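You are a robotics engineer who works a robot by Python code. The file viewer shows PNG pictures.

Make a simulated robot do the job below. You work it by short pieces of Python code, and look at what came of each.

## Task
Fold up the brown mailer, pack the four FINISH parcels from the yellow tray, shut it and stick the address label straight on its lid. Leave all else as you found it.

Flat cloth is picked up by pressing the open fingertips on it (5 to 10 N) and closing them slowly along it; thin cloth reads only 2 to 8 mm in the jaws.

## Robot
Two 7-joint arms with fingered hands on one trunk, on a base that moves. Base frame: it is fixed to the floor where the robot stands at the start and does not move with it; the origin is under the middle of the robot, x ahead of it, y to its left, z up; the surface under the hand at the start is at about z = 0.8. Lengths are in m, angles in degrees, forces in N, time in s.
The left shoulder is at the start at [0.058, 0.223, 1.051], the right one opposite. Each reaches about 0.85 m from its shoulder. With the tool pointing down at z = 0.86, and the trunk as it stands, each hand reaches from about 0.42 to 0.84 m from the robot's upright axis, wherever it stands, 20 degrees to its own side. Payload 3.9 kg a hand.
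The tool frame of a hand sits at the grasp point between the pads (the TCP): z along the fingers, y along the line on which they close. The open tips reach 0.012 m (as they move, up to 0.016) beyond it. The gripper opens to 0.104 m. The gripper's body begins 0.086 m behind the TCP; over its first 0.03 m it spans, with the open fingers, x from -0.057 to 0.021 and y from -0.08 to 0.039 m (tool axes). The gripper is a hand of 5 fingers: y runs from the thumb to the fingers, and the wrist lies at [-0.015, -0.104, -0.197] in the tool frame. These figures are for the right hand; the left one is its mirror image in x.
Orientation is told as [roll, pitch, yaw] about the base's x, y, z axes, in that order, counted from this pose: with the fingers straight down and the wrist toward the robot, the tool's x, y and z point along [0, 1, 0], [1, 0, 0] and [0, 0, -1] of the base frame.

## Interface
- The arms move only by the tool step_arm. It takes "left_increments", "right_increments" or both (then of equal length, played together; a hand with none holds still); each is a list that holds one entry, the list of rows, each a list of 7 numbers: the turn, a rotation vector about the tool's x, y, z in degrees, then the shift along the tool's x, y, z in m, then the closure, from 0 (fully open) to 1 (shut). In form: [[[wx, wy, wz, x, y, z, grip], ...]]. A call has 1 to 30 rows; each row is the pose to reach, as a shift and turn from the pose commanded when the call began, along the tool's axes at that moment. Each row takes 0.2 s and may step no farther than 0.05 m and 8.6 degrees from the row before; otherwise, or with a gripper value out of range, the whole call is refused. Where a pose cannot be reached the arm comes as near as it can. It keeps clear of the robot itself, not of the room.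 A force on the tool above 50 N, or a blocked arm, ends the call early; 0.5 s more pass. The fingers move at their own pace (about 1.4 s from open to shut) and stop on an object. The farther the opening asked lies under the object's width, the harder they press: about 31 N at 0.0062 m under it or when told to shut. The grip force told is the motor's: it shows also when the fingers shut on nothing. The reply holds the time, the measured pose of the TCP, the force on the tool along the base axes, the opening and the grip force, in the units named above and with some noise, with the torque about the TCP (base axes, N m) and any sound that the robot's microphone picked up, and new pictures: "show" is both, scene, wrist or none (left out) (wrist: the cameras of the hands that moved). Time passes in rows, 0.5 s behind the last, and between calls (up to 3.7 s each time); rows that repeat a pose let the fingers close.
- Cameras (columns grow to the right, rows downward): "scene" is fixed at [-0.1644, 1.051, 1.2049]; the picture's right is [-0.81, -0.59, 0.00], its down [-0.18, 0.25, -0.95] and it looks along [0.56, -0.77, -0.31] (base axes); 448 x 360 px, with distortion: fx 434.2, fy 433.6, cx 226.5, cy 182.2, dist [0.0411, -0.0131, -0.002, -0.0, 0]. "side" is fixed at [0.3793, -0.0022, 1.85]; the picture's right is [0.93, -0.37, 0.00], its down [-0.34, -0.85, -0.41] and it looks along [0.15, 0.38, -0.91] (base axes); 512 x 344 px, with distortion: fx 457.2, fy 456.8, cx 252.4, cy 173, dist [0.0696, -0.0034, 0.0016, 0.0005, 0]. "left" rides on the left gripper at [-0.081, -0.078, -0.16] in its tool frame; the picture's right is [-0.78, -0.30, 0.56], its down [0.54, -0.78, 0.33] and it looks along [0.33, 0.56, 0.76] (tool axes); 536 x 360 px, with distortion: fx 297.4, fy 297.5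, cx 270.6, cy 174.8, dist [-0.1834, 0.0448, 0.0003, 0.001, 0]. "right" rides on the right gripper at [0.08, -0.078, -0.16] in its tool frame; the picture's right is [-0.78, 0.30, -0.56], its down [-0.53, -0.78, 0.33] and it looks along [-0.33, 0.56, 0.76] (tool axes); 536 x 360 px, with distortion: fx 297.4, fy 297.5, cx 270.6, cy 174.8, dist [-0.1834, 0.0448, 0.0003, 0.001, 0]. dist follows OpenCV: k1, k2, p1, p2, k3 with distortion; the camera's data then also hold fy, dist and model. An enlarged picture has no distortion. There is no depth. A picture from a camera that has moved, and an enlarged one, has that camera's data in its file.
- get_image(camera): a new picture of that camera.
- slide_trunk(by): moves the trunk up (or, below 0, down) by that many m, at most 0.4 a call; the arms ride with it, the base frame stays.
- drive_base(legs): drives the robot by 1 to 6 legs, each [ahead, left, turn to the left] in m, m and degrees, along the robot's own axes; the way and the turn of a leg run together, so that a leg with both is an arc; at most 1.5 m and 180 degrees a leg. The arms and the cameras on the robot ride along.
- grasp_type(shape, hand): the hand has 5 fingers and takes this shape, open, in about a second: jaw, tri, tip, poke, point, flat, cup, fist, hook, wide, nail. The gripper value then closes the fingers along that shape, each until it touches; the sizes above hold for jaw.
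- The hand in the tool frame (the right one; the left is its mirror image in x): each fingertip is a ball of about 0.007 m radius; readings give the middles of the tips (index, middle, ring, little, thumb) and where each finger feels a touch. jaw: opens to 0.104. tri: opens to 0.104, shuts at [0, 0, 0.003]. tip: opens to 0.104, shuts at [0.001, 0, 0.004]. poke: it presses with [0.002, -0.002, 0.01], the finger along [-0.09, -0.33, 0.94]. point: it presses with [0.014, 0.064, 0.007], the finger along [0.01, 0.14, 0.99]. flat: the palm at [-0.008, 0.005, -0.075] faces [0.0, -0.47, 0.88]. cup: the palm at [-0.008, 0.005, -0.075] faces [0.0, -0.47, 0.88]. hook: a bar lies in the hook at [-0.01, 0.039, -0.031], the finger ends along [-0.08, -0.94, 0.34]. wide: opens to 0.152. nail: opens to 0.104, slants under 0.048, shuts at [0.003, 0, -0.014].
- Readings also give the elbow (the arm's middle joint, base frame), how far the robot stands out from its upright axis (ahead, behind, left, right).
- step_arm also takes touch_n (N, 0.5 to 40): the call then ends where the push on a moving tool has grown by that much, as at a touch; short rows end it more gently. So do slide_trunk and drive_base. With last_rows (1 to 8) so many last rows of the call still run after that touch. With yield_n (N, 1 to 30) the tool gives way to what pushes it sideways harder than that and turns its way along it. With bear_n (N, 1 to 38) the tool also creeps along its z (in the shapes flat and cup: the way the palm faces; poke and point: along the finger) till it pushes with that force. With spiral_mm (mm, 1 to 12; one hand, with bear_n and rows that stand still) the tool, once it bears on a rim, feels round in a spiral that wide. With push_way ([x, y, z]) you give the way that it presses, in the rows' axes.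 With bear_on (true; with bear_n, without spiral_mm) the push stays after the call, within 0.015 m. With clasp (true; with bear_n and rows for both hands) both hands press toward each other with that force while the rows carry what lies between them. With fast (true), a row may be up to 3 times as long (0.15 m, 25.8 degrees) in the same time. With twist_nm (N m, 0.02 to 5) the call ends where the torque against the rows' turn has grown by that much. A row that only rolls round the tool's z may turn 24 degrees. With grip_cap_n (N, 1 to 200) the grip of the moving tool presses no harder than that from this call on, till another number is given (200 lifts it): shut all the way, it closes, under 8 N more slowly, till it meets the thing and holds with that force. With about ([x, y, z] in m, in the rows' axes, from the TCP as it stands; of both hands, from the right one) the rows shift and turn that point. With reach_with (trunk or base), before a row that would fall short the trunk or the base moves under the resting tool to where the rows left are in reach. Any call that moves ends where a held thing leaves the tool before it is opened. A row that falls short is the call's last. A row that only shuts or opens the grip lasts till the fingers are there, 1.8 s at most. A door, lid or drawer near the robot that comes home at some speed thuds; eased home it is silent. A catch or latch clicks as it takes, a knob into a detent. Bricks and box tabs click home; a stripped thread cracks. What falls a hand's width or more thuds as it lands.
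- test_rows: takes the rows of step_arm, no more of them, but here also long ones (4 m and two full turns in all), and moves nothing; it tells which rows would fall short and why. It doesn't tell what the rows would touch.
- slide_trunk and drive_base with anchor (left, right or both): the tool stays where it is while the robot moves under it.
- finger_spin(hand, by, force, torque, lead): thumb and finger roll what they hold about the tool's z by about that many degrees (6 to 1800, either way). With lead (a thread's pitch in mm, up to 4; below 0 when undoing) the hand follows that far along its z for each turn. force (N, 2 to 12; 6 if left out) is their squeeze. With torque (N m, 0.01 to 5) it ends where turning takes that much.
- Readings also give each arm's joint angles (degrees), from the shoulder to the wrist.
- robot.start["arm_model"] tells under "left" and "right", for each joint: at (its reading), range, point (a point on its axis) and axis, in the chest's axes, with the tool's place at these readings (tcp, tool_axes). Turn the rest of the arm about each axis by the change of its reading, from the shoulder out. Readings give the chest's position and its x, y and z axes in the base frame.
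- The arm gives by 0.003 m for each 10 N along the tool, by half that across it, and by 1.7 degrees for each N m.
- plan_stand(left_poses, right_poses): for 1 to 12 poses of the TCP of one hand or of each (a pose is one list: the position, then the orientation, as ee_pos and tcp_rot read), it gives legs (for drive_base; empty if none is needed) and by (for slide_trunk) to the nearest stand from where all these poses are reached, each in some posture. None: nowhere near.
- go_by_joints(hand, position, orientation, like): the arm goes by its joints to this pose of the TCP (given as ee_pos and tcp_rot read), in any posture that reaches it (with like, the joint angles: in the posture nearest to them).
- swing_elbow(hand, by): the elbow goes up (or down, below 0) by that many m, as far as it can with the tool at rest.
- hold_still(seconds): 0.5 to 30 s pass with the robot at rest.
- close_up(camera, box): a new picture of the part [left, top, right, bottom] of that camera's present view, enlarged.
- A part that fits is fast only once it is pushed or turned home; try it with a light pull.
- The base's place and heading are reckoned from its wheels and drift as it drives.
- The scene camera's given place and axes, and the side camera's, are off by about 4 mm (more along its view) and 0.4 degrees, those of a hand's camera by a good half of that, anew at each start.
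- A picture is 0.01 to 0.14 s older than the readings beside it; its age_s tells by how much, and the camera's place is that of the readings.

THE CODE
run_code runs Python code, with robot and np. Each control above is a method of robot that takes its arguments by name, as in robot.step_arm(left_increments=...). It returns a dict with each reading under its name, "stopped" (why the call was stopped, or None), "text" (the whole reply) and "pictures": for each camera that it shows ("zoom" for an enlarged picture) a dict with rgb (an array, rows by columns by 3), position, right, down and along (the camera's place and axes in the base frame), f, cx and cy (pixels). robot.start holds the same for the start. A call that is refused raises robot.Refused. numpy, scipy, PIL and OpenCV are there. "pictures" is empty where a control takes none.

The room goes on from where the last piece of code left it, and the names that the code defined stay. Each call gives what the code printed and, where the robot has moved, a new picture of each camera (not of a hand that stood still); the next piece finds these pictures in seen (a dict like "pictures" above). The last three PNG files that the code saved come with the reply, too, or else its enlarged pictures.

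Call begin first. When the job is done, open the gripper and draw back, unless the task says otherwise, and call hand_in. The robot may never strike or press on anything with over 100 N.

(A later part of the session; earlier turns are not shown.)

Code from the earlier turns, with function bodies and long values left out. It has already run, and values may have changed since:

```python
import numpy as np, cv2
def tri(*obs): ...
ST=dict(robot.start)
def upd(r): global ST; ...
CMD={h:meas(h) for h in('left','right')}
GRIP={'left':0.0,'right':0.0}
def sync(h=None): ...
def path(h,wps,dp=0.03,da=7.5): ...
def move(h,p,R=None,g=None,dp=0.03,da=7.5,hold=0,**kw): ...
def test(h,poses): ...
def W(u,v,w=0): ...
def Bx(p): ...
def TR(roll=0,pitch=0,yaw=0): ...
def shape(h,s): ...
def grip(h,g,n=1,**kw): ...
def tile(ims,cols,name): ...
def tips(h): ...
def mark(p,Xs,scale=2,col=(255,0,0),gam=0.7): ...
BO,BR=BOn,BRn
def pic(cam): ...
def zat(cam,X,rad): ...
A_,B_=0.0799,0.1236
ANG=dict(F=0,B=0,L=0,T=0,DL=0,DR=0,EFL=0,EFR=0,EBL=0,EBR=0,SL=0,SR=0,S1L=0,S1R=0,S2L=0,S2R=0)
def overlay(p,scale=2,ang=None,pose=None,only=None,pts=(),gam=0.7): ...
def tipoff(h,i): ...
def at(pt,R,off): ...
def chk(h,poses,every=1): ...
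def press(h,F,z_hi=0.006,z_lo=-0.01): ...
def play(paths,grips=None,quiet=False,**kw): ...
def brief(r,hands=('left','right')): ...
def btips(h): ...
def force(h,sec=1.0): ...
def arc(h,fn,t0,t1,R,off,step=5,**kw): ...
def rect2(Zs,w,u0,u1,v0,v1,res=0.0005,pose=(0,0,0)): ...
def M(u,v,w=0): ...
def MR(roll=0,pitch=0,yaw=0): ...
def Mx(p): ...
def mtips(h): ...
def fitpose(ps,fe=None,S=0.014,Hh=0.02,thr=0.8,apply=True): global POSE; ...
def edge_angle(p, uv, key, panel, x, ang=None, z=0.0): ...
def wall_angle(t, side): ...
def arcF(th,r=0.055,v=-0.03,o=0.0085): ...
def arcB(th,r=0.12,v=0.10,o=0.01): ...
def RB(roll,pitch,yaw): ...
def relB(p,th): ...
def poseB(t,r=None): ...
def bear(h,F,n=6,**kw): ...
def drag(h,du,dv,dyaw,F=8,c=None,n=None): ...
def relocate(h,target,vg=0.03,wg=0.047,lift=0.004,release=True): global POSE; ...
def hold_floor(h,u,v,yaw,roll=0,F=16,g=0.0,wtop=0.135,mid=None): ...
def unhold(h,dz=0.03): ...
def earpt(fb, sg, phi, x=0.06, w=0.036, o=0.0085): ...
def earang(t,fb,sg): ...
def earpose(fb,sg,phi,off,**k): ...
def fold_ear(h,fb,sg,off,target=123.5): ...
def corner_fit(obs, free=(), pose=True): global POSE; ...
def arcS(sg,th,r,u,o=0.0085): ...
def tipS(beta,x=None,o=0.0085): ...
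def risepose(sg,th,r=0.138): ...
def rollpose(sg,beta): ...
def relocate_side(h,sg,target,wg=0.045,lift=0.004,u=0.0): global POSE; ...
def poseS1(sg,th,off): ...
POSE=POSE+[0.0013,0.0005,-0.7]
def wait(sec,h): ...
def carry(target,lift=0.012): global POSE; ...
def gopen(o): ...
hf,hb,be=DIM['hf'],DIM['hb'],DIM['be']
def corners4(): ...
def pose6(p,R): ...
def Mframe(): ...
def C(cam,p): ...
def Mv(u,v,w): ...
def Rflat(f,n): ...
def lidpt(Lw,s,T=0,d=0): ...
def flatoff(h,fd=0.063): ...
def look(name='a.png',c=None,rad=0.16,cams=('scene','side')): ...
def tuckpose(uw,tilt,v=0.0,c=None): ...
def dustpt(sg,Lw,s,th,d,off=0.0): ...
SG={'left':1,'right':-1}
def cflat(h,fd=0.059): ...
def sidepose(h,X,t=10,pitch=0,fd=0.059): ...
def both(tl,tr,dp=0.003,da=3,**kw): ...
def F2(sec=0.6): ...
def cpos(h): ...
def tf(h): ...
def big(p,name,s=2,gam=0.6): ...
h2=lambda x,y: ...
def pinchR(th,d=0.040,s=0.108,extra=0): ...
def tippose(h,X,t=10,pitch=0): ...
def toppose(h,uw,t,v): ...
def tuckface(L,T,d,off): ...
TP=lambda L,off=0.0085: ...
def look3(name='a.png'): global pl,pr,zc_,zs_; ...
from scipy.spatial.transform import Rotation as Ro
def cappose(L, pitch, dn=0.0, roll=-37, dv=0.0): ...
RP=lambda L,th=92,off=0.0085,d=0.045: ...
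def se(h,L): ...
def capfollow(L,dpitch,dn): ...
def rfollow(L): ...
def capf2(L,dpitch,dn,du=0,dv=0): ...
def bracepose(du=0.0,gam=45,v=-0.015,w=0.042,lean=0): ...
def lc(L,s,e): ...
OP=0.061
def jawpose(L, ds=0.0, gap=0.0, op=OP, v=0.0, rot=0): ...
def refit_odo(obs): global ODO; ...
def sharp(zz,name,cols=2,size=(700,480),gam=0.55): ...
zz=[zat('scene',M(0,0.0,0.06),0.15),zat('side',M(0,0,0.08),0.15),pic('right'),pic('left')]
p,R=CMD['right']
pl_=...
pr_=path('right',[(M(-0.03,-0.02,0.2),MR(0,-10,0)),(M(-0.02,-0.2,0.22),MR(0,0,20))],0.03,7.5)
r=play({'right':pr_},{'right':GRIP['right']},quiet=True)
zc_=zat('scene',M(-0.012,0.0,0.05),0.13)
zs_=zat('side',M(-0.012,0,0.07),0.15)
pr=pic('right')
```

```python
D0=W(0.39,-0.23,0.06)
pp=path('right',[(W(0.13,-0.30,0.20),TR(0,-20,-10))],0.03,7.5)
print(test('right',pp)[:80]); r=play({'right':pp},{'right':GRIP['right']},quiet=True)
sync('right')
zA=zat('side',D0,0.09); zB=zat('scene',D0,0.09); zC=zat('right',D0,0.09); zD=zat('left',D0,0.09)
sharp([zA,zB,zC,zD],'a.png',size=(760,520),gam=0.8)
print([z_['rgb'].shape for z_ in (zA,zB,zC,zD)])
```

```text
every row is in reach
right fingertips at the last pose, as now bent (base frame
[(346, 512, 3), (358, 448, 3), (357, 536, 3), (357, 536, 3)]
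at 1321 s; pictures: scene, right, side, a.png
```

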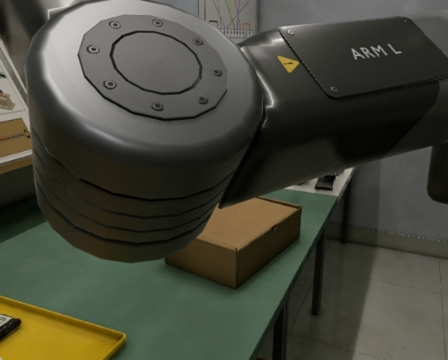

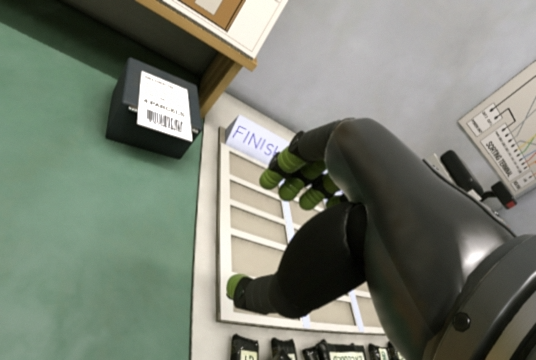

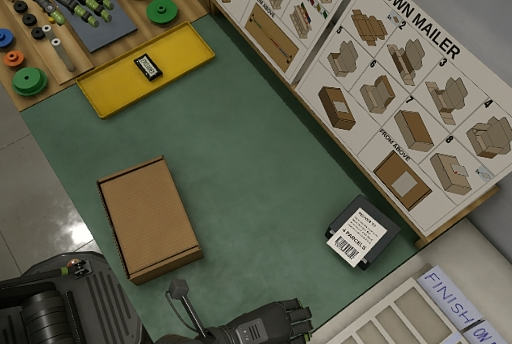

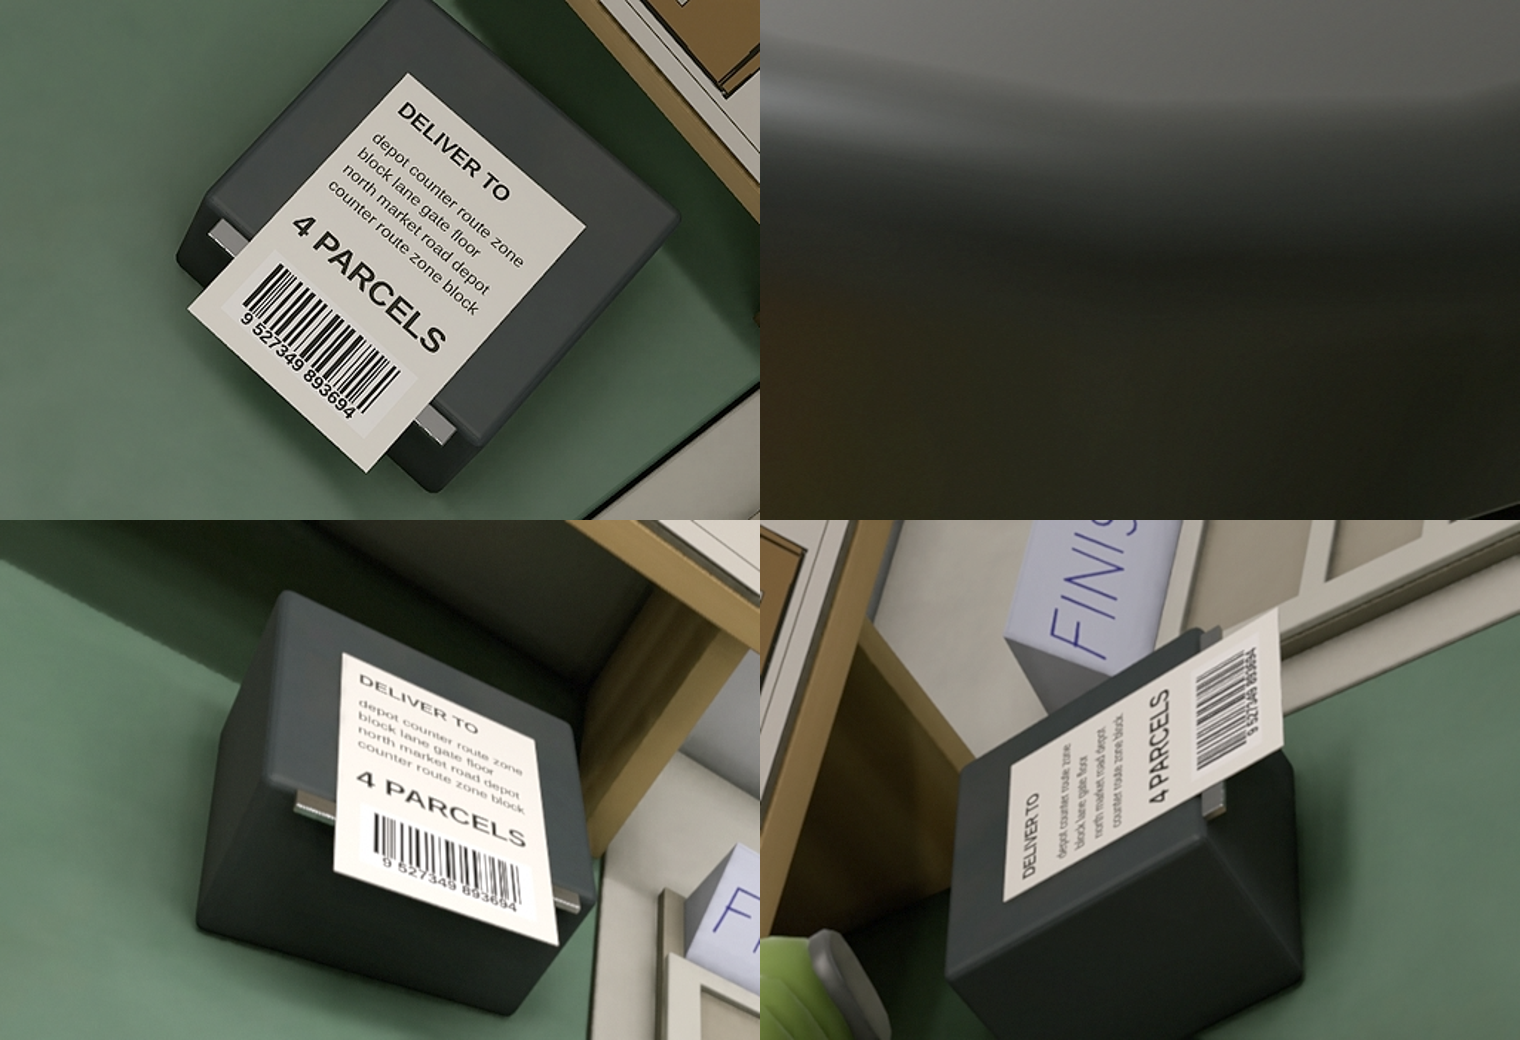

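```python
def uv(z_,x,y,size=(760,520)):
    hh,ww=z_['rgb'].shape[:2]; return ((x+0.5)*ww/size[0]-0.5,(y+0.5)*hh/size[1]-0.5)
obs={'FL':[(408,73),(343,133),(244,380)],'FR':[(586,227),(535,220),(251,245)],'NR':[(367,472),(558,425),(517,87)],'NL':[(188,308),(334,351),(523,226)]}
LAB={}
for k,o in obs.items():
    for sel in ((0,1,2),(1,2)):
        zs3=[zA,zC,zD]
        X=tri(*[(zs3[i],uv(zs3[i],*o[i])) for i in sel])
        Xp=X[0] if isinstance(X,tuple) else X
        print(k,sel,np.round(Bx(Xp),4),X[1] if isinstance(X,tuple) else '')
        if len(sel)==3: LAB[k]=Xp
for k,(a,b) in {'lipL':((209,235),(295,277)),'lipR':((446,445),(580,383)),'topNL':((207,200),(265,260)),'botNL':((177,262),(197,408)),'botNR':((435,492),(513,495))}.items():
    X=tri((zA,uv(zA,*a)),(zC,uv(zC,*b))); Xp=X[0] if isinstance(X,tuple) else X; print(k,np.round(Bx(Xp),4))
d=(LAB['FL']+LAB['FR']-LAB['NL']-LAB['NR'])/2; print(np.linalg.norm(d),np.linalg.norm(LAB['NL']-LAB['NR']),np.degrees(np.arctan2(*(BR.T@d)[1::-1])))
```

```text
FL (0, 1, 2) [ 0.4302 -0.1835  0.0737] [0.0018844651971036245, 0.00126738345874604, 0.0022860352434994143]
FL (1, 2) [ 0.4292 -0.1841  0.0736] [0.0015472633962616588, 0.0015472633962615398]
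FR (0, 1, 2) [ 0.4493 -0.2581  0.0736] [0.001731912396621373, 0.0019429169477637646, 0.0025309261349711495]
FR (1, 2) [ 0.4489 -0.2589  0.0732] [0.0020637084275695497, 0.002063708427569748]
NR (0, 1, 2) [ 0.3384 -0.286   0.0728] [0.0015177218616305756, 0.0015798394910526746, 0.0019207283026091953]
NR (1, 2) [ 0.3383 -0.287   0.0722] [0.0015487967201207886, 0.0015487967201207485]
NL (0, 1, 2) [ 0.3196 -0.2115  0.0725] [0.0015097512075828883, 0.0011369787059948195, 0.0015482913459510255]
NL (1, 2) [ 0.3193 -0.2123  0.0721] [0.0010856529057707111, 0.0010856529057707107]
lipL [ 0.34   -0.1937  0.0756]
lipR [ 0.3659 -0.2915  0.0749]
topNL [ 0.3479 -0.1832  0.0699]
botNL [ 0.3476 -0.1838 -0.0014]
botNR [ 0.3766 -0.2985  0.0014]
0.11423079599264577 0.07687169266499971 14.144195401925634
at 1321 s; pictures: none, as the robot has not moved
```

```python
ANG['L']=93; ANG['T']=86; ANG['DL']=89; ANG['DR']=89; ANG['F']=88; ANG['B']=89
def cz(cam='side',rad=0.035):
    pts=[M(-A_,be,hf),M(-A_,-be,hf),M(A_,be,hb),M(A_,-be,hb)]
    return [zat(cam,p,rad) for p in pts]
POSE[0]-=0.014
zs=cz(); tile([overlay(z_,1) for z_ in zs],2,'a.png')
```

```text
at 1321 s; pictures: a.png
```

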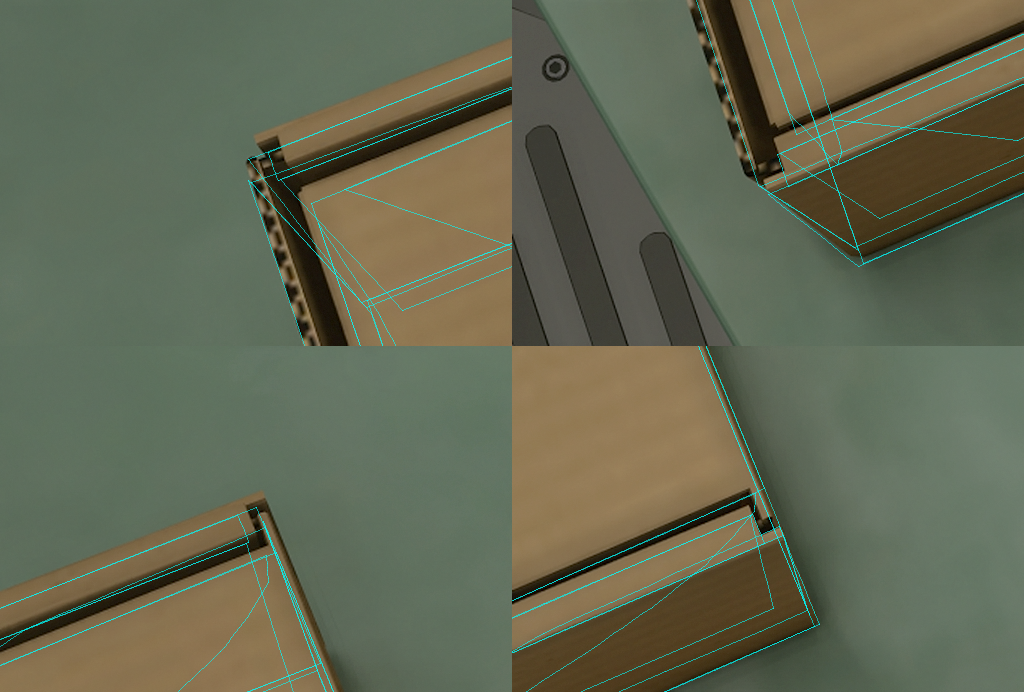

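```python
corner_fit([(zs[0],'F',(hf,-be,0),(251,160)),(zs[1],'F',(hf,be,0),(751-512,177)),(zs[2],'B',(hb,be,0),(263,514-346)),(zs[3],'B',(hb,-be,0),(771-512,520-346))])
pp=path('right',[(W(0.0,-0.25,0.22),TR(0,-10,0))],0.03,7.5); r=play({'right':pp},{'right':GRIP['right']},quiet=True)
shape('right','flat'); sync()
def clasppose(h,gap,w=0.036,pitch=50):
    return tippose(h,[0.018,SG[h]*(0.1251+0.0068+gap),w],0,pitch)
PP={}
for h in('left','right'):
    a=clasppose(h,0.05,0.14); b=clasppose(h,0.02)
    PP[h]=path(h,[a,b],0.03,7.5); print(h,len(PP[h]),test(h,PP[h]+[clasppose(h,0)])[:200]); chk(h,PP[h],4)
```

```text
[ 0.012   0.0527 -7.3591] {} [-0.9  5.2 -2.4 -3.   3.3 -0.6  0.  -1.5]
left 21 every row is in reach
left fingertips at the last pose, as now bent (base frame): [[0.313, 0.527, 0.861], [0.303, 0.528, 0.838], [0.28, 0.528, 0.83], [0.247, 0.527, 0.835], [0.306, 0.529, 0.915]]
    [0.057 0.339 0.366] [ 69.  70. -34. 105. 106. -80.  -8.] 0.0 0.0 elb [-0.21  0.6   0.36] wr [-0.    0.47  0.54]
    [0.043 0.297 0.328] [ 62.  75. -37. 115. 101. -66.  26.] 0.0 0.0 elb [-0.23  0.62  0.36] wr [-0.02  0.44  0.49]
    [0.028 0.255 0.289] [ 55.  77. -40. 125.  90. -56.  64.] 0.0 0.0 elb [-0.25  0.62  0.35] wr [-0.05  0.41  0.43]
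    [0.013 0.213 0.25 ] [ 47.  73. -42. 135.  71. -55. 108.] 0.0 0.0 elb [-0.24  0.61  0.33] wr [-0.08  0.36  0.39]
    [-0.001  0.171  0.212] [ 38.  62. -42. 141.  51. -65. 148.] 0.0 0.0 elb [-0.22  0.58  0.27] wr [-0.11  0.31  0.34]
    [-0.005  0.141  0.108] [ 25.  54. -50. 133.  30. -58. 148.] 0.0 0.0 elb [-0.24  0.56  0.21] wr [-0.12  0.28  0.24]
right 18 every row is in reach
right fingertips at the last pose, as now bent (base frame): [[0.315, 0.268, 0.861], [0.306, 0.266, 0.839], [0.282, 0.27, 0.833], [0.25, 0.267, 0.837], [0.312, 0.262, 0.918]]
    [-0.004 -0.234  0.218] [ 94.  80. -91. 131.  56. -60.  61.] 0.0 0.0 elb [-0.37 -0.45  0.39] wr [-0.14 -0.26  0.4 ]
    [-0.012 -0.18   0.216] [ 92.  77. -90. 133.  60. -60.  90.] 0.0 0.0 elb [-0.35 -0.45  0.39] wr [-0.14 -0.23  0.39]
    [-0.021 -0.126  0.214] [ 87.  75. -88. 137.  59. -58. 121.] 0.0 0.0 elb [-0.34 -0.45  0.38] wr [-0.15 -0.21  0.38]
    [-0.029 -0.071  0.212] [ 78.  70. -86. 142.  49. -55. 158.] 0.0 0.0 elb [-0.31 -0.44  0.36] wr [-0.17 -0.18  0.35]
    [-0.028 -0.036  0.134] [ 56.  61. -81. 138.  26. -55. 170.] 0.0 0.0 elb [-0.29 -0.42  0.29] wr [-0.17 -0.14  0.27]
at 1323 s; pictures: scene, right, side
```

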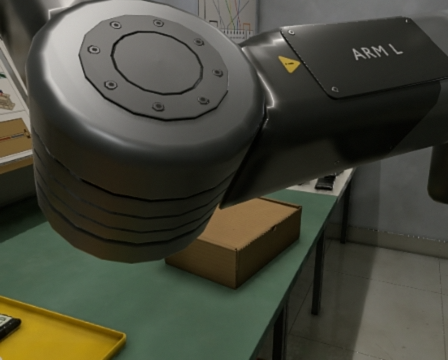

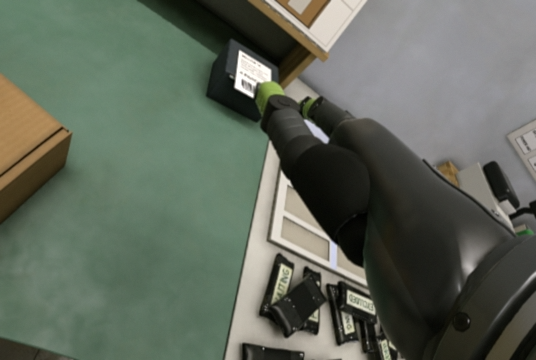

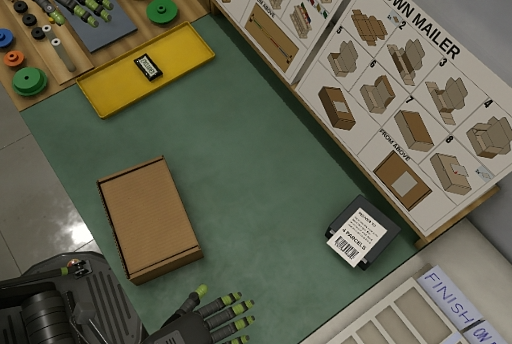

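```python
r=robot.drive_base(legs=[[-0.07,-0.07,0]],anchor='right'); upd(r); print(r['stopped'], r['robot x, y, heading'])
sync(); print(Mx(CMD['left'][0]),Mx(CMD['right'][0]))
def clasppose(h,gap,w=0.038,pitch=40):
    return tippose(h,[0.018,SG[h]*(0.1251+0.0068+gap),w],0,pitch)
for h in('left','right'):
    a=clasppose(h,0.05,0.15); b=clasppose(h,0.02)
    PP[h]=path(h,[a,b],0.03,7.5); t=test(h,PP[h]+[clasppose(h,0)]); print(h,len(PP[h]),t[:200])
    if t.startswith('every'): r=play({h:PP[h]},{h:0.0})
sync(); print(mtips('left')[:4],mtips('right')[:4])
zs_=zat('side',M(0,0,0.07),0.2); overlay(zs_,2,pts=list(tips('left'))+list(tips('right'))).save('a.png')
```

```text
None [-0.1967, 0.3067, 2.0]
[-0.05661224  0.23065059  0.3762    ] [ 0.02415254 -0.30070188  0.2181    ]
left 21 every row is in reach
left fingertips at the last pose, as now bent (base frame): [[0.309, 0.524, 0.864], [0.302, 0.525, 0.84], [0.281, 0.524, 0.828], [0.248, 0.524, 0.828], [0.292, 0.525, 0.916]]
t=1331.5 stop=None
  left: box=[-0.0178, 0.1423, 0.1027] rpy=[-68.4, 34.6, 27.5] F=[-0.6, 0.4, 0.3] open=0.0001 gf=0.0 q=[25, 63, -50, 123, 30, -36, 143]
right 17 every row is in reach
right fingertips at the last pose, as now bent (base frame): [[0.312, 0.262, 0.863], [0.306, 0.26, 0.838], [0.285, 0.26, 0.827], [0.251, 0.26, 0.826], [0.295, 0.26, 0.914]]
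t=1336.2 stop=None
  right: box=[-0.0384, -0.0277, 0.0999] rpy=[68.5, 34.4, -41.9] F=[0.2, -0.4, -0.4] open=0.0001 gf=0.1 q=[30, 36, -58, 122, 11, -59, 151]
[[ 0.022   0.1503  0.0635]
 [ 0.0152  0.153   0.0386]
 [-0.0058  0.1522  0.0276]
 [-0.039   0.1531  0.0267]] [[ 0.0249 -0.1523  0.062 ]
 [ 0.0179 -0.1535  0.0374]
 [-0.0026 -0.153   0.0267]
 [-0.0364 -0.1534  0.0259]]
at 1336 s; pictures: scene, right, left, side, a.png
```

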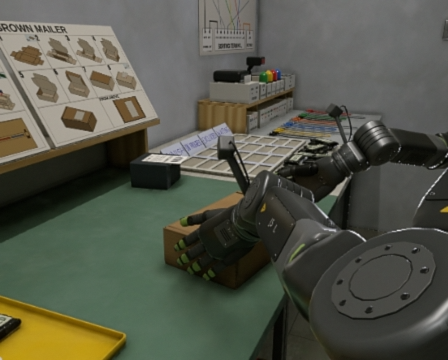

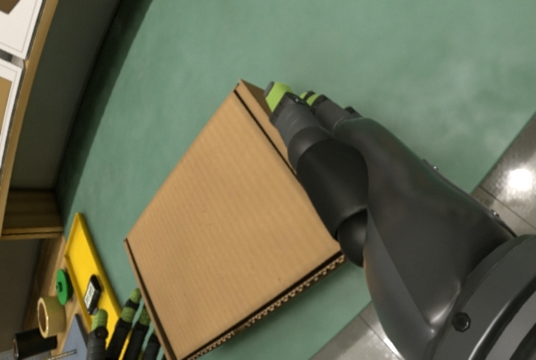

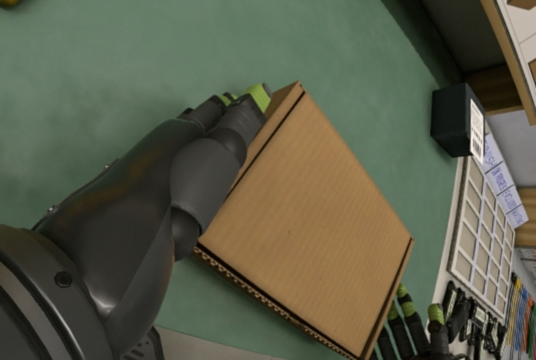

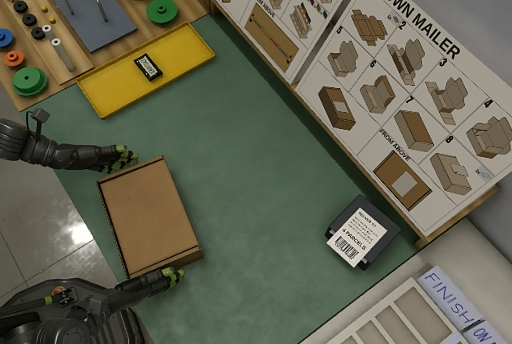

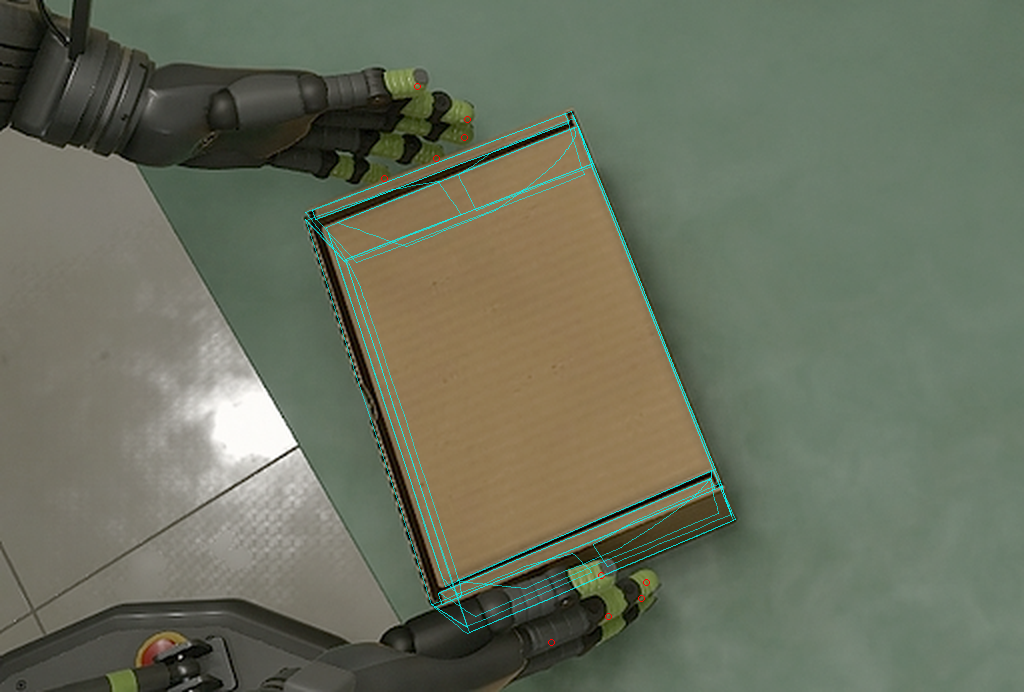

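```python
r=both(clasppose('left',0.001),clasppose('right',0.001),dp=0.004,quiet=True)
print(F2(0.5))
for g_ in (-0.001,-0.003,-0.005):
    r=both(clasppose('left',g_),clasppose('right',g_),dp=0.002,quiet=True); f=F2(0.5); print(g_,f)
    if f['left'][1]>3: break
Pold=POSE.copy(); POSE[:]=[0.026,0.008,-2.0]
tl,tr=clasppose('left',g_),clasppose('right',g_)
print(test('left',[tl])[:60],test('right',[tr])[:60])
r=both(tl,tr,dp=0.004,quiet=True); print(F2(0.5))
r=both([clasppose('left',0.01),clasppose('left',0.04,0.06),clasppose('left',0.08,0.2)],[clasppose('right',0.01),clasppose('right',0.04,0.06),clasppose('right',0.08,0.2)],dp=0.012,quiet=True)
sync()
zs_=zat('side',M(0,0,0.07),0.2); overlay(zs_,2).save('a.png')
```

```text
{'left': array([0. , 0.3, 0.5]), 'right': array([-0.2, -0. , -0.2])}
-0.001 {'left': array([-0.1,  1.1, -0.1]), 'right': array([ 0.3, -1.4,  0.7])}
-0.003 {'left': array([ 0.4,  2.7, -0.4]), 'right': array([ 0.2, -2.8,  1.2])}
-0.005 {'left': array([-0. ,  5.4, -0. ]), 'right': array([ 0.1, -4.9,  0.9])}
every row is in reach
left fingertips at the last pose, as n every row is in reach
right fingertips at the last pose, as 
{'left': array([ 0.2,  5.2, -0.6]), 'right': array([ 0.2, -5.1,  0.3])}
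at 1353 s; pictures: scene, right, left, side, a.png
```

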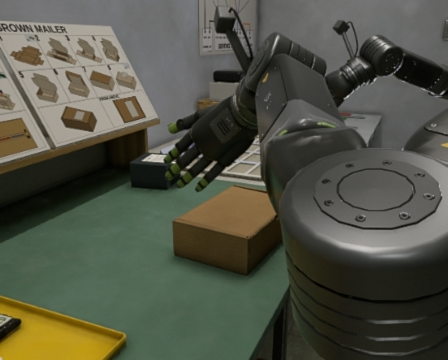

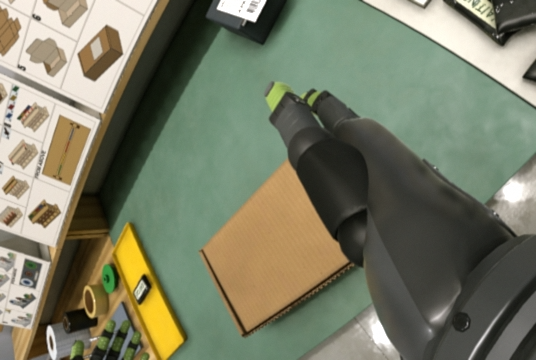

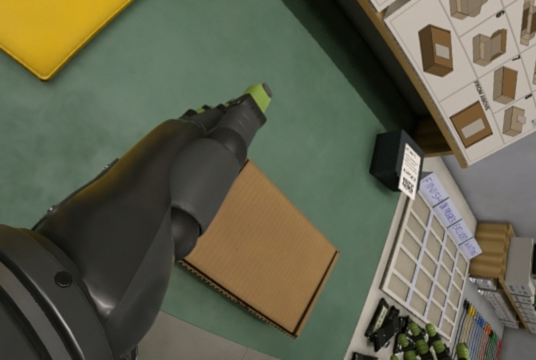

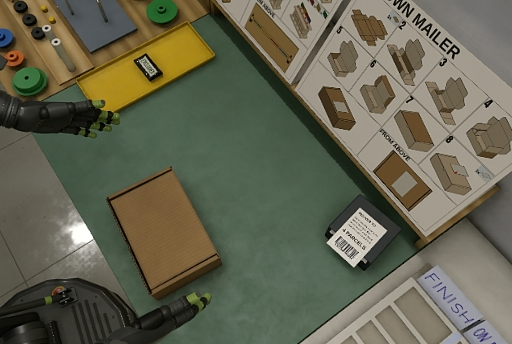

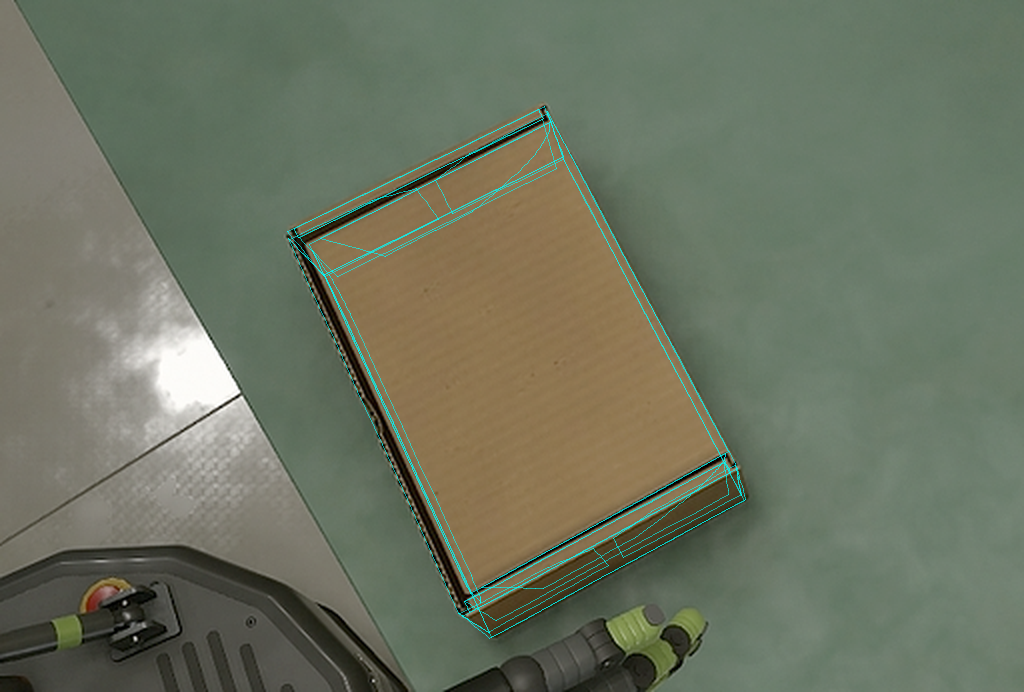

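```python
pp=path('left',[(M(-0.02,0.30,0.33),MR(0,-15,-30))],0.03,7.5); print(test('left',pp)[:60])
r=play({'left':pp},{'left':0.0},quiet=True)
pp=path('right',[tippose('right',[0.06,-0.24,0.24],0,10)],0.03,7.5); print(test('right',pp)[:60])
r=play({'right':pp},{'right':0.0},quiet=True)
x,y,hd=ST['robot x, y, heading']; print(Bx(np.array([x,y,0.8])),hd)
def legs_to(u,v,yaw):
    x,y,hd=ST['robot x, y, heading']; t=W(u,v,0)[:2]-[x,y]; a=np.radians(hd)
    return [[float(t@[np.cos(a),np.sin(a)]),float(t@[-np.sin(a),np.cos(a)]),0],[0,0,float(yaw+8.01-hd)]]
lg=legs_to(-0.41,-0.05,5); print(lg)
r=robot.drive_base(legs=lg); upd(r); print(r['stopped'], r['robot x, y, heading'])
shape('right','tri'); sync()
print(Bx(CMD['left'][0]),Bx(CMD['right'][0]))
print([j['range'] for j in robot.start['arm_model']['right']['joints']] if 'joints' in robot.start['arm_model']['right'] else robot.start['arm_model']['right'])
```

```text
every row is in reach
left fingertips at the last pose, as n
every row is in reach
right fingertips at the last pose, as 
[-0.47832883  0.03424201  0.        ] 2.0
[[0.07677421430829495, -0.07662418175249619, 0], [0, 0, 11.01]]
None [-0.1217, 0.2325, 12.6]
[0.02187475 0.31426891 0.3323    ] [ 0.09541623 -0.15414994  0.2664    ]
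{'at': [122.41, 10.02, -68.69, 99.62, -101.38, 110.35, -95.05], 'range': [[-66.0, 170.0], [-23.0, 147.0], [-147.0, 147.0], [2.0, 144.0], [-164.0, 164.0], [-115.0, 115.0], [-172.0, 172.0]], 'point': [[0.0389, -0.1558, 0.0002], [0.039, -0.2253, 0.0], [0.1206, -0.2425, 0.0519], [0.31, -0.2642, 0.181], [0.3072, -0.1743, 0.2219], [0.2667, 0.0175, 0.284], [0.3067, 0.0177, 0.2462]], 'axis': [[0.0004, -1.0, -0.0021], [0.5367, 0.002, -0.8437], [0.8309, -0.1748, 0.5282], [-0.5533, -0.3597, 0.7513], [-0.1967, 0.9329, 0.3018], [-0.6844, 0.0897, -0.7236], [0.7267, 0.0027, -0.6869]], 'slides': [False, False, False, False, False, False, False], 'tcp': [0.4026, 0.0332, 0.107], 'tool_axes': [[-0.0008, 1.0, 0.0032], [0.986, 0.0002, 0.167], [0.167, 0.0032, -0.986]]}
at 1361 s; pictures: scene, right, left, side
```

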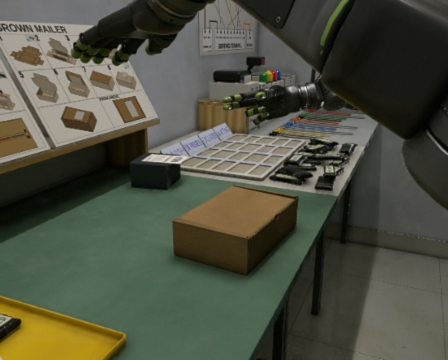

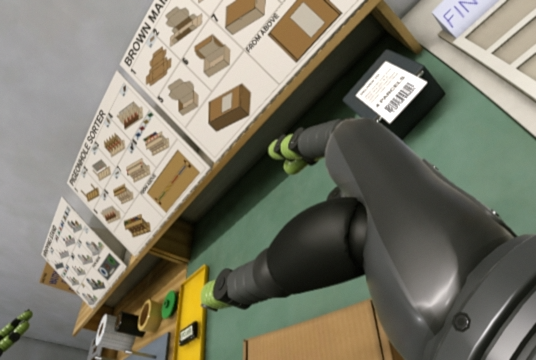

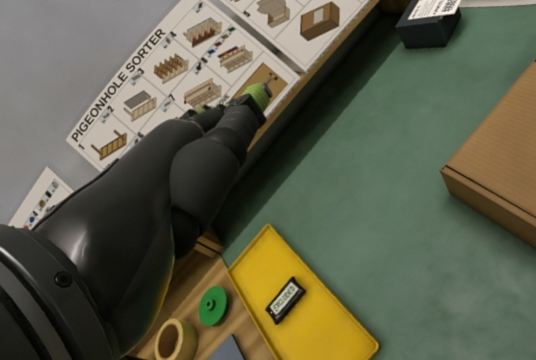

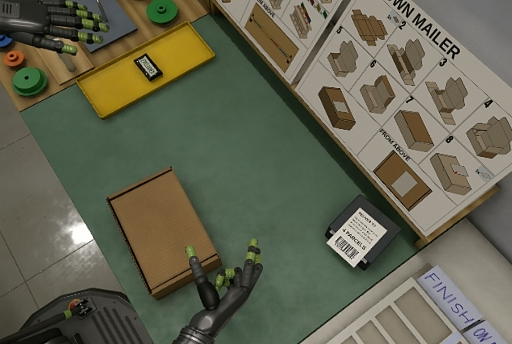

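```python
def Rup(head,tilt=0,roll=0,frame=None):
    Rf=BR if frame is None else frame
    z=np.array([1.,0,0]); y=np.array([0,0,-1.]); R=np.array([np.cross(y,z),y,z]).T
    return Rf@Ro.from_euler('xyz',[roll,tilt,head],degrees=True).as_matrix()@R
print(ST['right_joint angles'])
Ne=(LAB['NL']+LAB['NR'])/2; hd_=np.array(BR@[np.cos(np.radians(14.1)),np.sin(np.radians(14.1)),0])
Rp=Rup(14.1)
mid=(W(0.17,-0.24,0.22),Rup(14.1,0,-45))
pre=(Ne-0.09*hd_+[0,0,0.07],Rp)
pp=path('right',[mid,pre],0.03,7.5)
seq=pp+[(Ne-0.04*hd_,Rp),(Ne+0.007*hd_,Rp),(Ne+[0,0,0.04],Rp)]
print(len(pp),test('right',seq)[:300]); chk('right',seq,2)
Rm=Mframe()[1]
seq2=seq+path('right',[(W(0.15,-0.15,0.16),Rup(10,10))],0.5,180)+[(M(-0.035,0,0.15),Rup(0,18,0,Rm)),(M(-0.04,0,0.108),Rup(0,18,0,Rm))]
print(test('right',seq2)[:400])
```

```text
[29.2, 59.8, -38.2, 124.7, 17.4, -26.6, 141.1]
16 every row is in reach
right fingertips at the last pose, as now bent (base frame): [[0.645, 0.131, 0.85], [0.642, 0.148, 0.851], [0.585, 0.143, 0.918], [0.575, 0.152, 0.92], [0.649, 0.131, 0.963]]
    [ 0.103 -0.163  0.262] [ 25.  56. -34. 126.  13. -33. 146.] 0.0 0.0 elb [-0.26 -0.53  0.22] wr [-0.07 -0.3   0.28]
    [ 0.118 -0.18   0.252] [ 20.  48. -29. 127.   5. -44. 154.] 0.0 0.0 elb [-0.27 -0.5   0.18] wr [-0.08 -0.28  0.27]
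    [ 0.133 -0.197  0.243] [ 19.  40. -27. 126.  -2. -56. 160.] 0.0 0.0 elb [-0.27 -0.47  0.15] wr [-0.08 -0.26  0.27]
    [ 0.148 -0.214  0.234] [ 20.  33. -26. 125.  -8. -68. 165.] 0.0 0.0 elb [-0.26 -0.43  0.13] wr [-0.07 -0.24  0.27]
    [ 0.163 -0.231  0.225] [ 23.  25. -25. 121. -13. -78. 169.] 0.0 0.0 elb [-0.24 -0.39  0.12] wr [-0.05 -0.22  0.28]
    [ 0.182 -0.245  0.207] [ 23.  17. -17. 116. -11. -79. 170.] 0.0 0.0 elb [-0.24 -0.35  0.1 ] wr [-0.03 -0.22  0.28]
    [ 0.206 -0.255  0.181] [ 23.  13.  -8. 110.   0. -75. 170.] 0.0 0.0 elb [-0.24 -0.33  0.1 ] wr [ 0.   -0.25  0.27]
    [ 0.23  -0.266  0.156] [ 25.  10.  -1. 102.  12. -71. 170.] 0.0 0.0 elb [-0.23 -0.32  0.1 ] wr [ 0.03 -0.29  0.26]
    [ 0.29  -0.258  0.073] [ 30.   8.   0.  77.  18. -54. 166.] 0.0 0.0 elb [-0.2  -0.3   0.11] wr [ 0.1  -0.29  0.18]
    [ 0.329 -0.249  0.113] [ 39.   7.  -0.  70.  17. -56. 167.] 0.0 0.0 elb [-0.16 -0.29  0.14] wr [ 0.13 -0.28  0.22]
right hand would fall short: row 20, 21, 22 (row 20: the arm would meet the robot's body; short by 0.038 m and 2.0 degrees; another posture of the arm reaches the last pose; with reach_with the robot looks for a place from which the rows are in reach)
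right fingertips at the last pose, as now bent (base frame): [[0.249, 0.336, 0.848], [0.25, 0.354, 0.848], [0.218, 0.367, 0.928], [0.211, 0.378, 0.9
at 1361 s; pictures: scene, side
```

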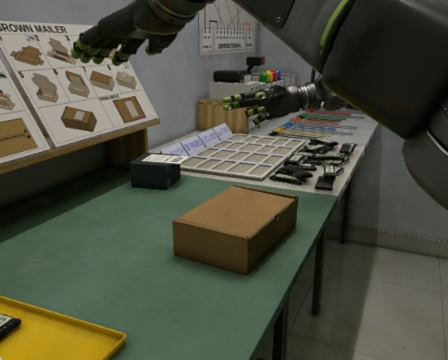

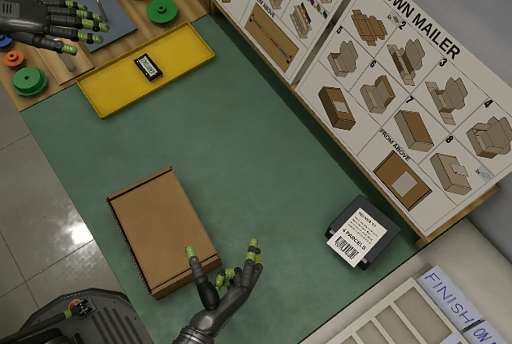

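```python
r=play({'right':pp},{'right':gopen(0.024)})
sync('right')
r=move('right',Ne-0.045*hd_+[0,0,0.003],Rp,dp=0.015,hold=2)
print(btips('right'),ST['right_fingertips'],Bx(np.array(ST['right_elbow'])))
zA=zat('side',Ne,0.09); zB=zat('scene',Ne,0.09); zC=zat('right',Ne+0.03*hd_,0.07)
L4=[LAB[k] for k in('FL','FR','NR','NL')]
tile([mark(z_,L4+list(tips('right')),1.45) for z_ in(zA,zB,zC)],2,'a.png')
```

```text
t=1364.6 stop=None
  right: box=[0.2419, -0.2715, 0.1432] rpy=[144.9, 89.8, -21.3] F=[0.2, 0.2, 0.3] open=0.0226 gf=0.1 q=[26, 5, 8, 97, 16, -71, 164]
  # ['right_mean force: [0.44, -0.04, -0.16]']
t=1366.6 stop=None
  right: box=[0.2837, -0.2575, 0.0746] rpy=[-101.5, 89.7, 92.8] F=[-0.1, -0.1, -0.3] open=0.0226 gf=0.1 q=[29, 4, 6, 79, 17, -56, 160]
[[ 0.2895 -0.2642  0.0553]
 [ 0.2858 -0.2471  0.056 ]
 [ 0.2238 -0.247   0.0823]
 [ 0.2145 -0.2365  0.0831]
 [ 0.2871 -0.2573  0.0951]] [[0.008, 0.0193, 0.004], [-0.0095, 0.0187, 0.0046], [-0.025, -0.0076, -0.0554], [-0.0374, -0.0084, -0.0618], [0.0006, -0.0205, 0.0034]] [-0.20481578 -0.27902988  0.1113    ]
at 1367 s; pictures: scene, right, side, a.png
```

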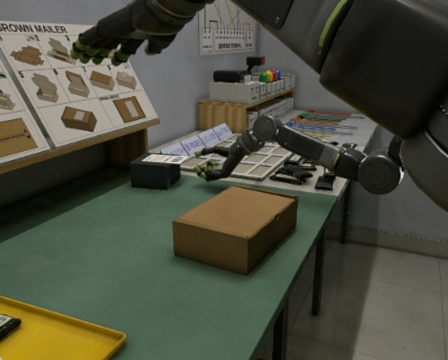

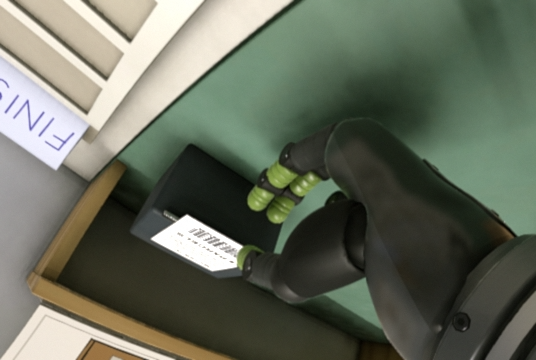

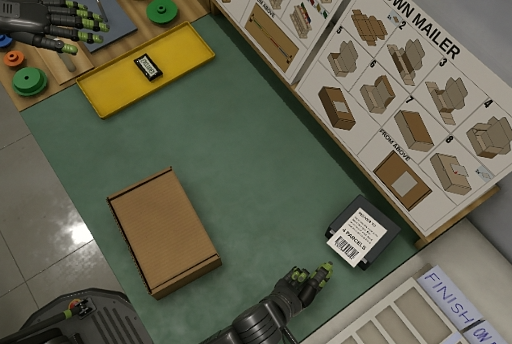

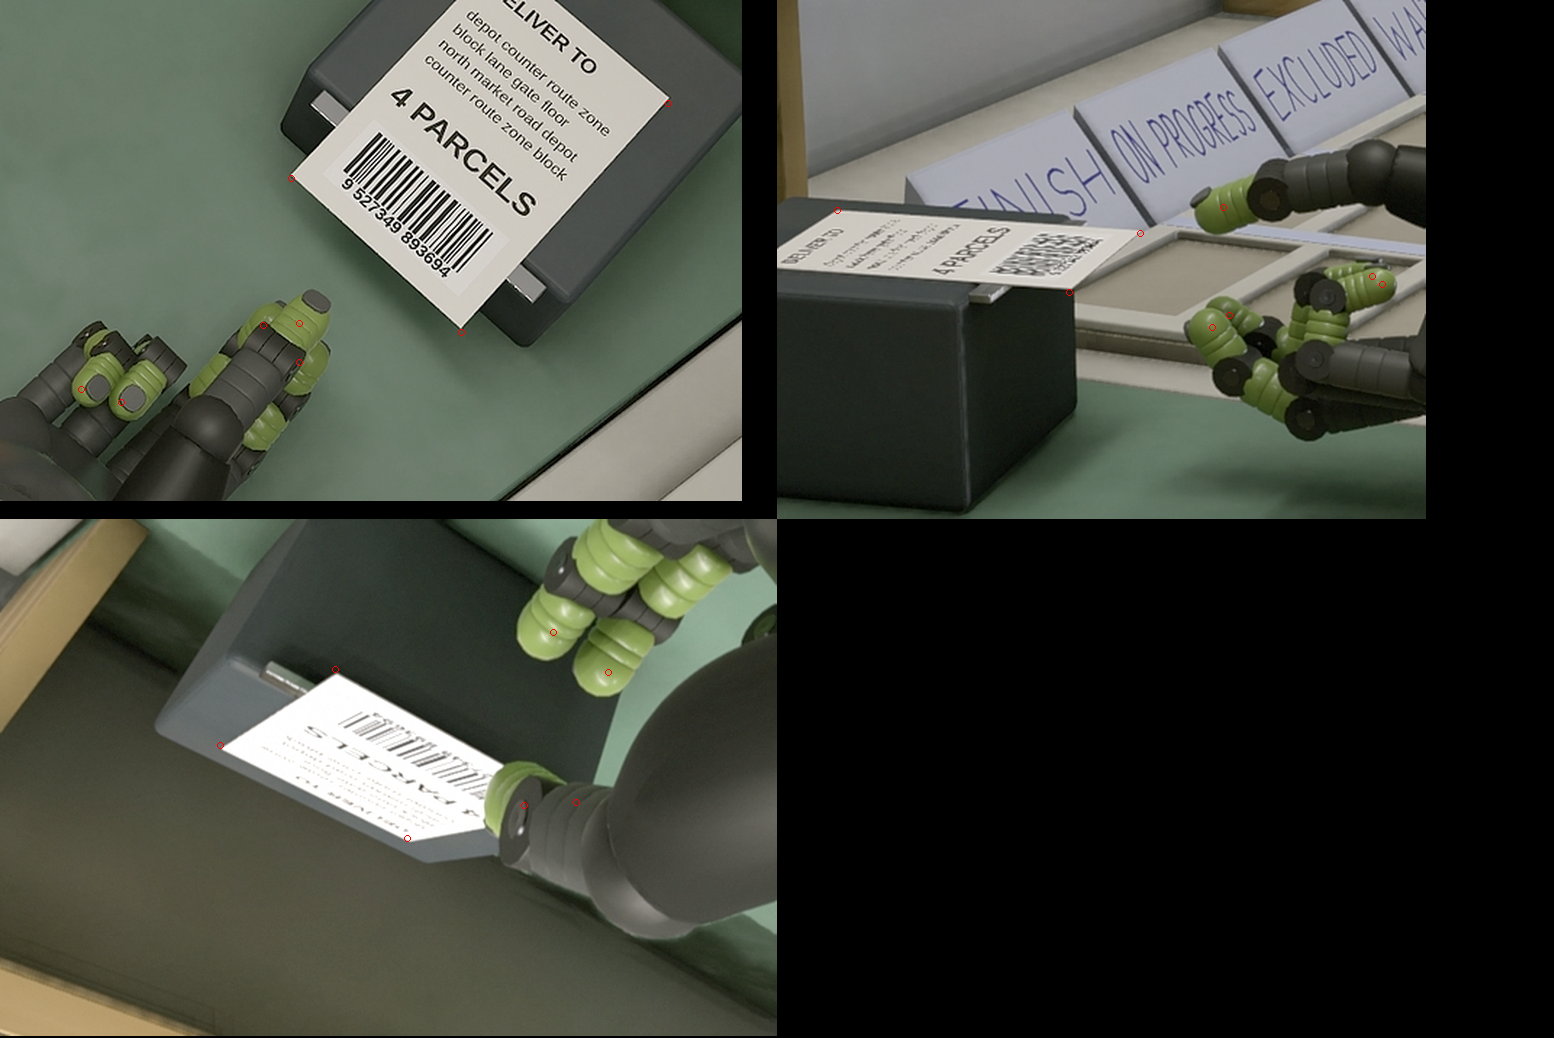

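```python
sync('right')
lat=np.cross([0,0,1],hd_)
G=Ne+0.008*hd_-0.001*lat; G[2]=0.8+0.0732
r=move('right',G-0.015*hd_,Rp,dp=0.008,quiet=True)
r=move('right',G,Rp,dp=0.003,touch_n=2.5)
zB0=zat('scene',Ne,0.07)
r=grip('right',1.0,n=7,grip_cap_n=12)
print(btips('right'),ST['right_touch'])
zA=zat('side',Ne+0.03*hd_,0.09); zB=zat('scene',Ne,0.07); zC=zat('right',Ne+0.03*hd_,0.07)
tile([mark(z_,L4,1.45) for z_ in(zB0,zB,zA,zC)],2,'a.png')
```

```text
t=1369.7 stop=None
  right: box=[0.3379, -0.2487, 0.0713] rpy=[46.0, 89.5, -119.5] F=[0.7, -0.1, -0.1] open=0.0226 gf=0.0 q=[39, 4, 5, 62, 16, -49, 159]
  # ['right_mean force: [0.29, 0.0, 1.92]', 'right_touch: [[0.007, -0.0026, 0.0034], [-0.0099, -0.0016, 0.0017], -, -, [0.0005, -0.0019, 0.003]]']
t=1371.9 stop=None
  right: box=[0.3383, -0.2492, 0.0737] rpy=[70.0, 89.5, -95.5] F=[1.4, -0.7, 2.9] open=0.0 gf=11.5 q=[40, 4, 5, 62, 16, -49, 159]
[[ 0.3434 -0.2561  0.0709]
 [ 0.3375 -0.2389  0.0705]
 [ 0.2706 -0.24    0.0813]
 [ 0.2621 -0.2312  0.0807]
 [ 0.3405 -0.2481  0.0817]] [[0.007, -0.0026, 0.0034], [-0.0099, -0.0016, 0.0017], None, None, [0.0005, -0.0019, 0.003]]
at 1372 s; pictures: scene, right, side, a.png
```

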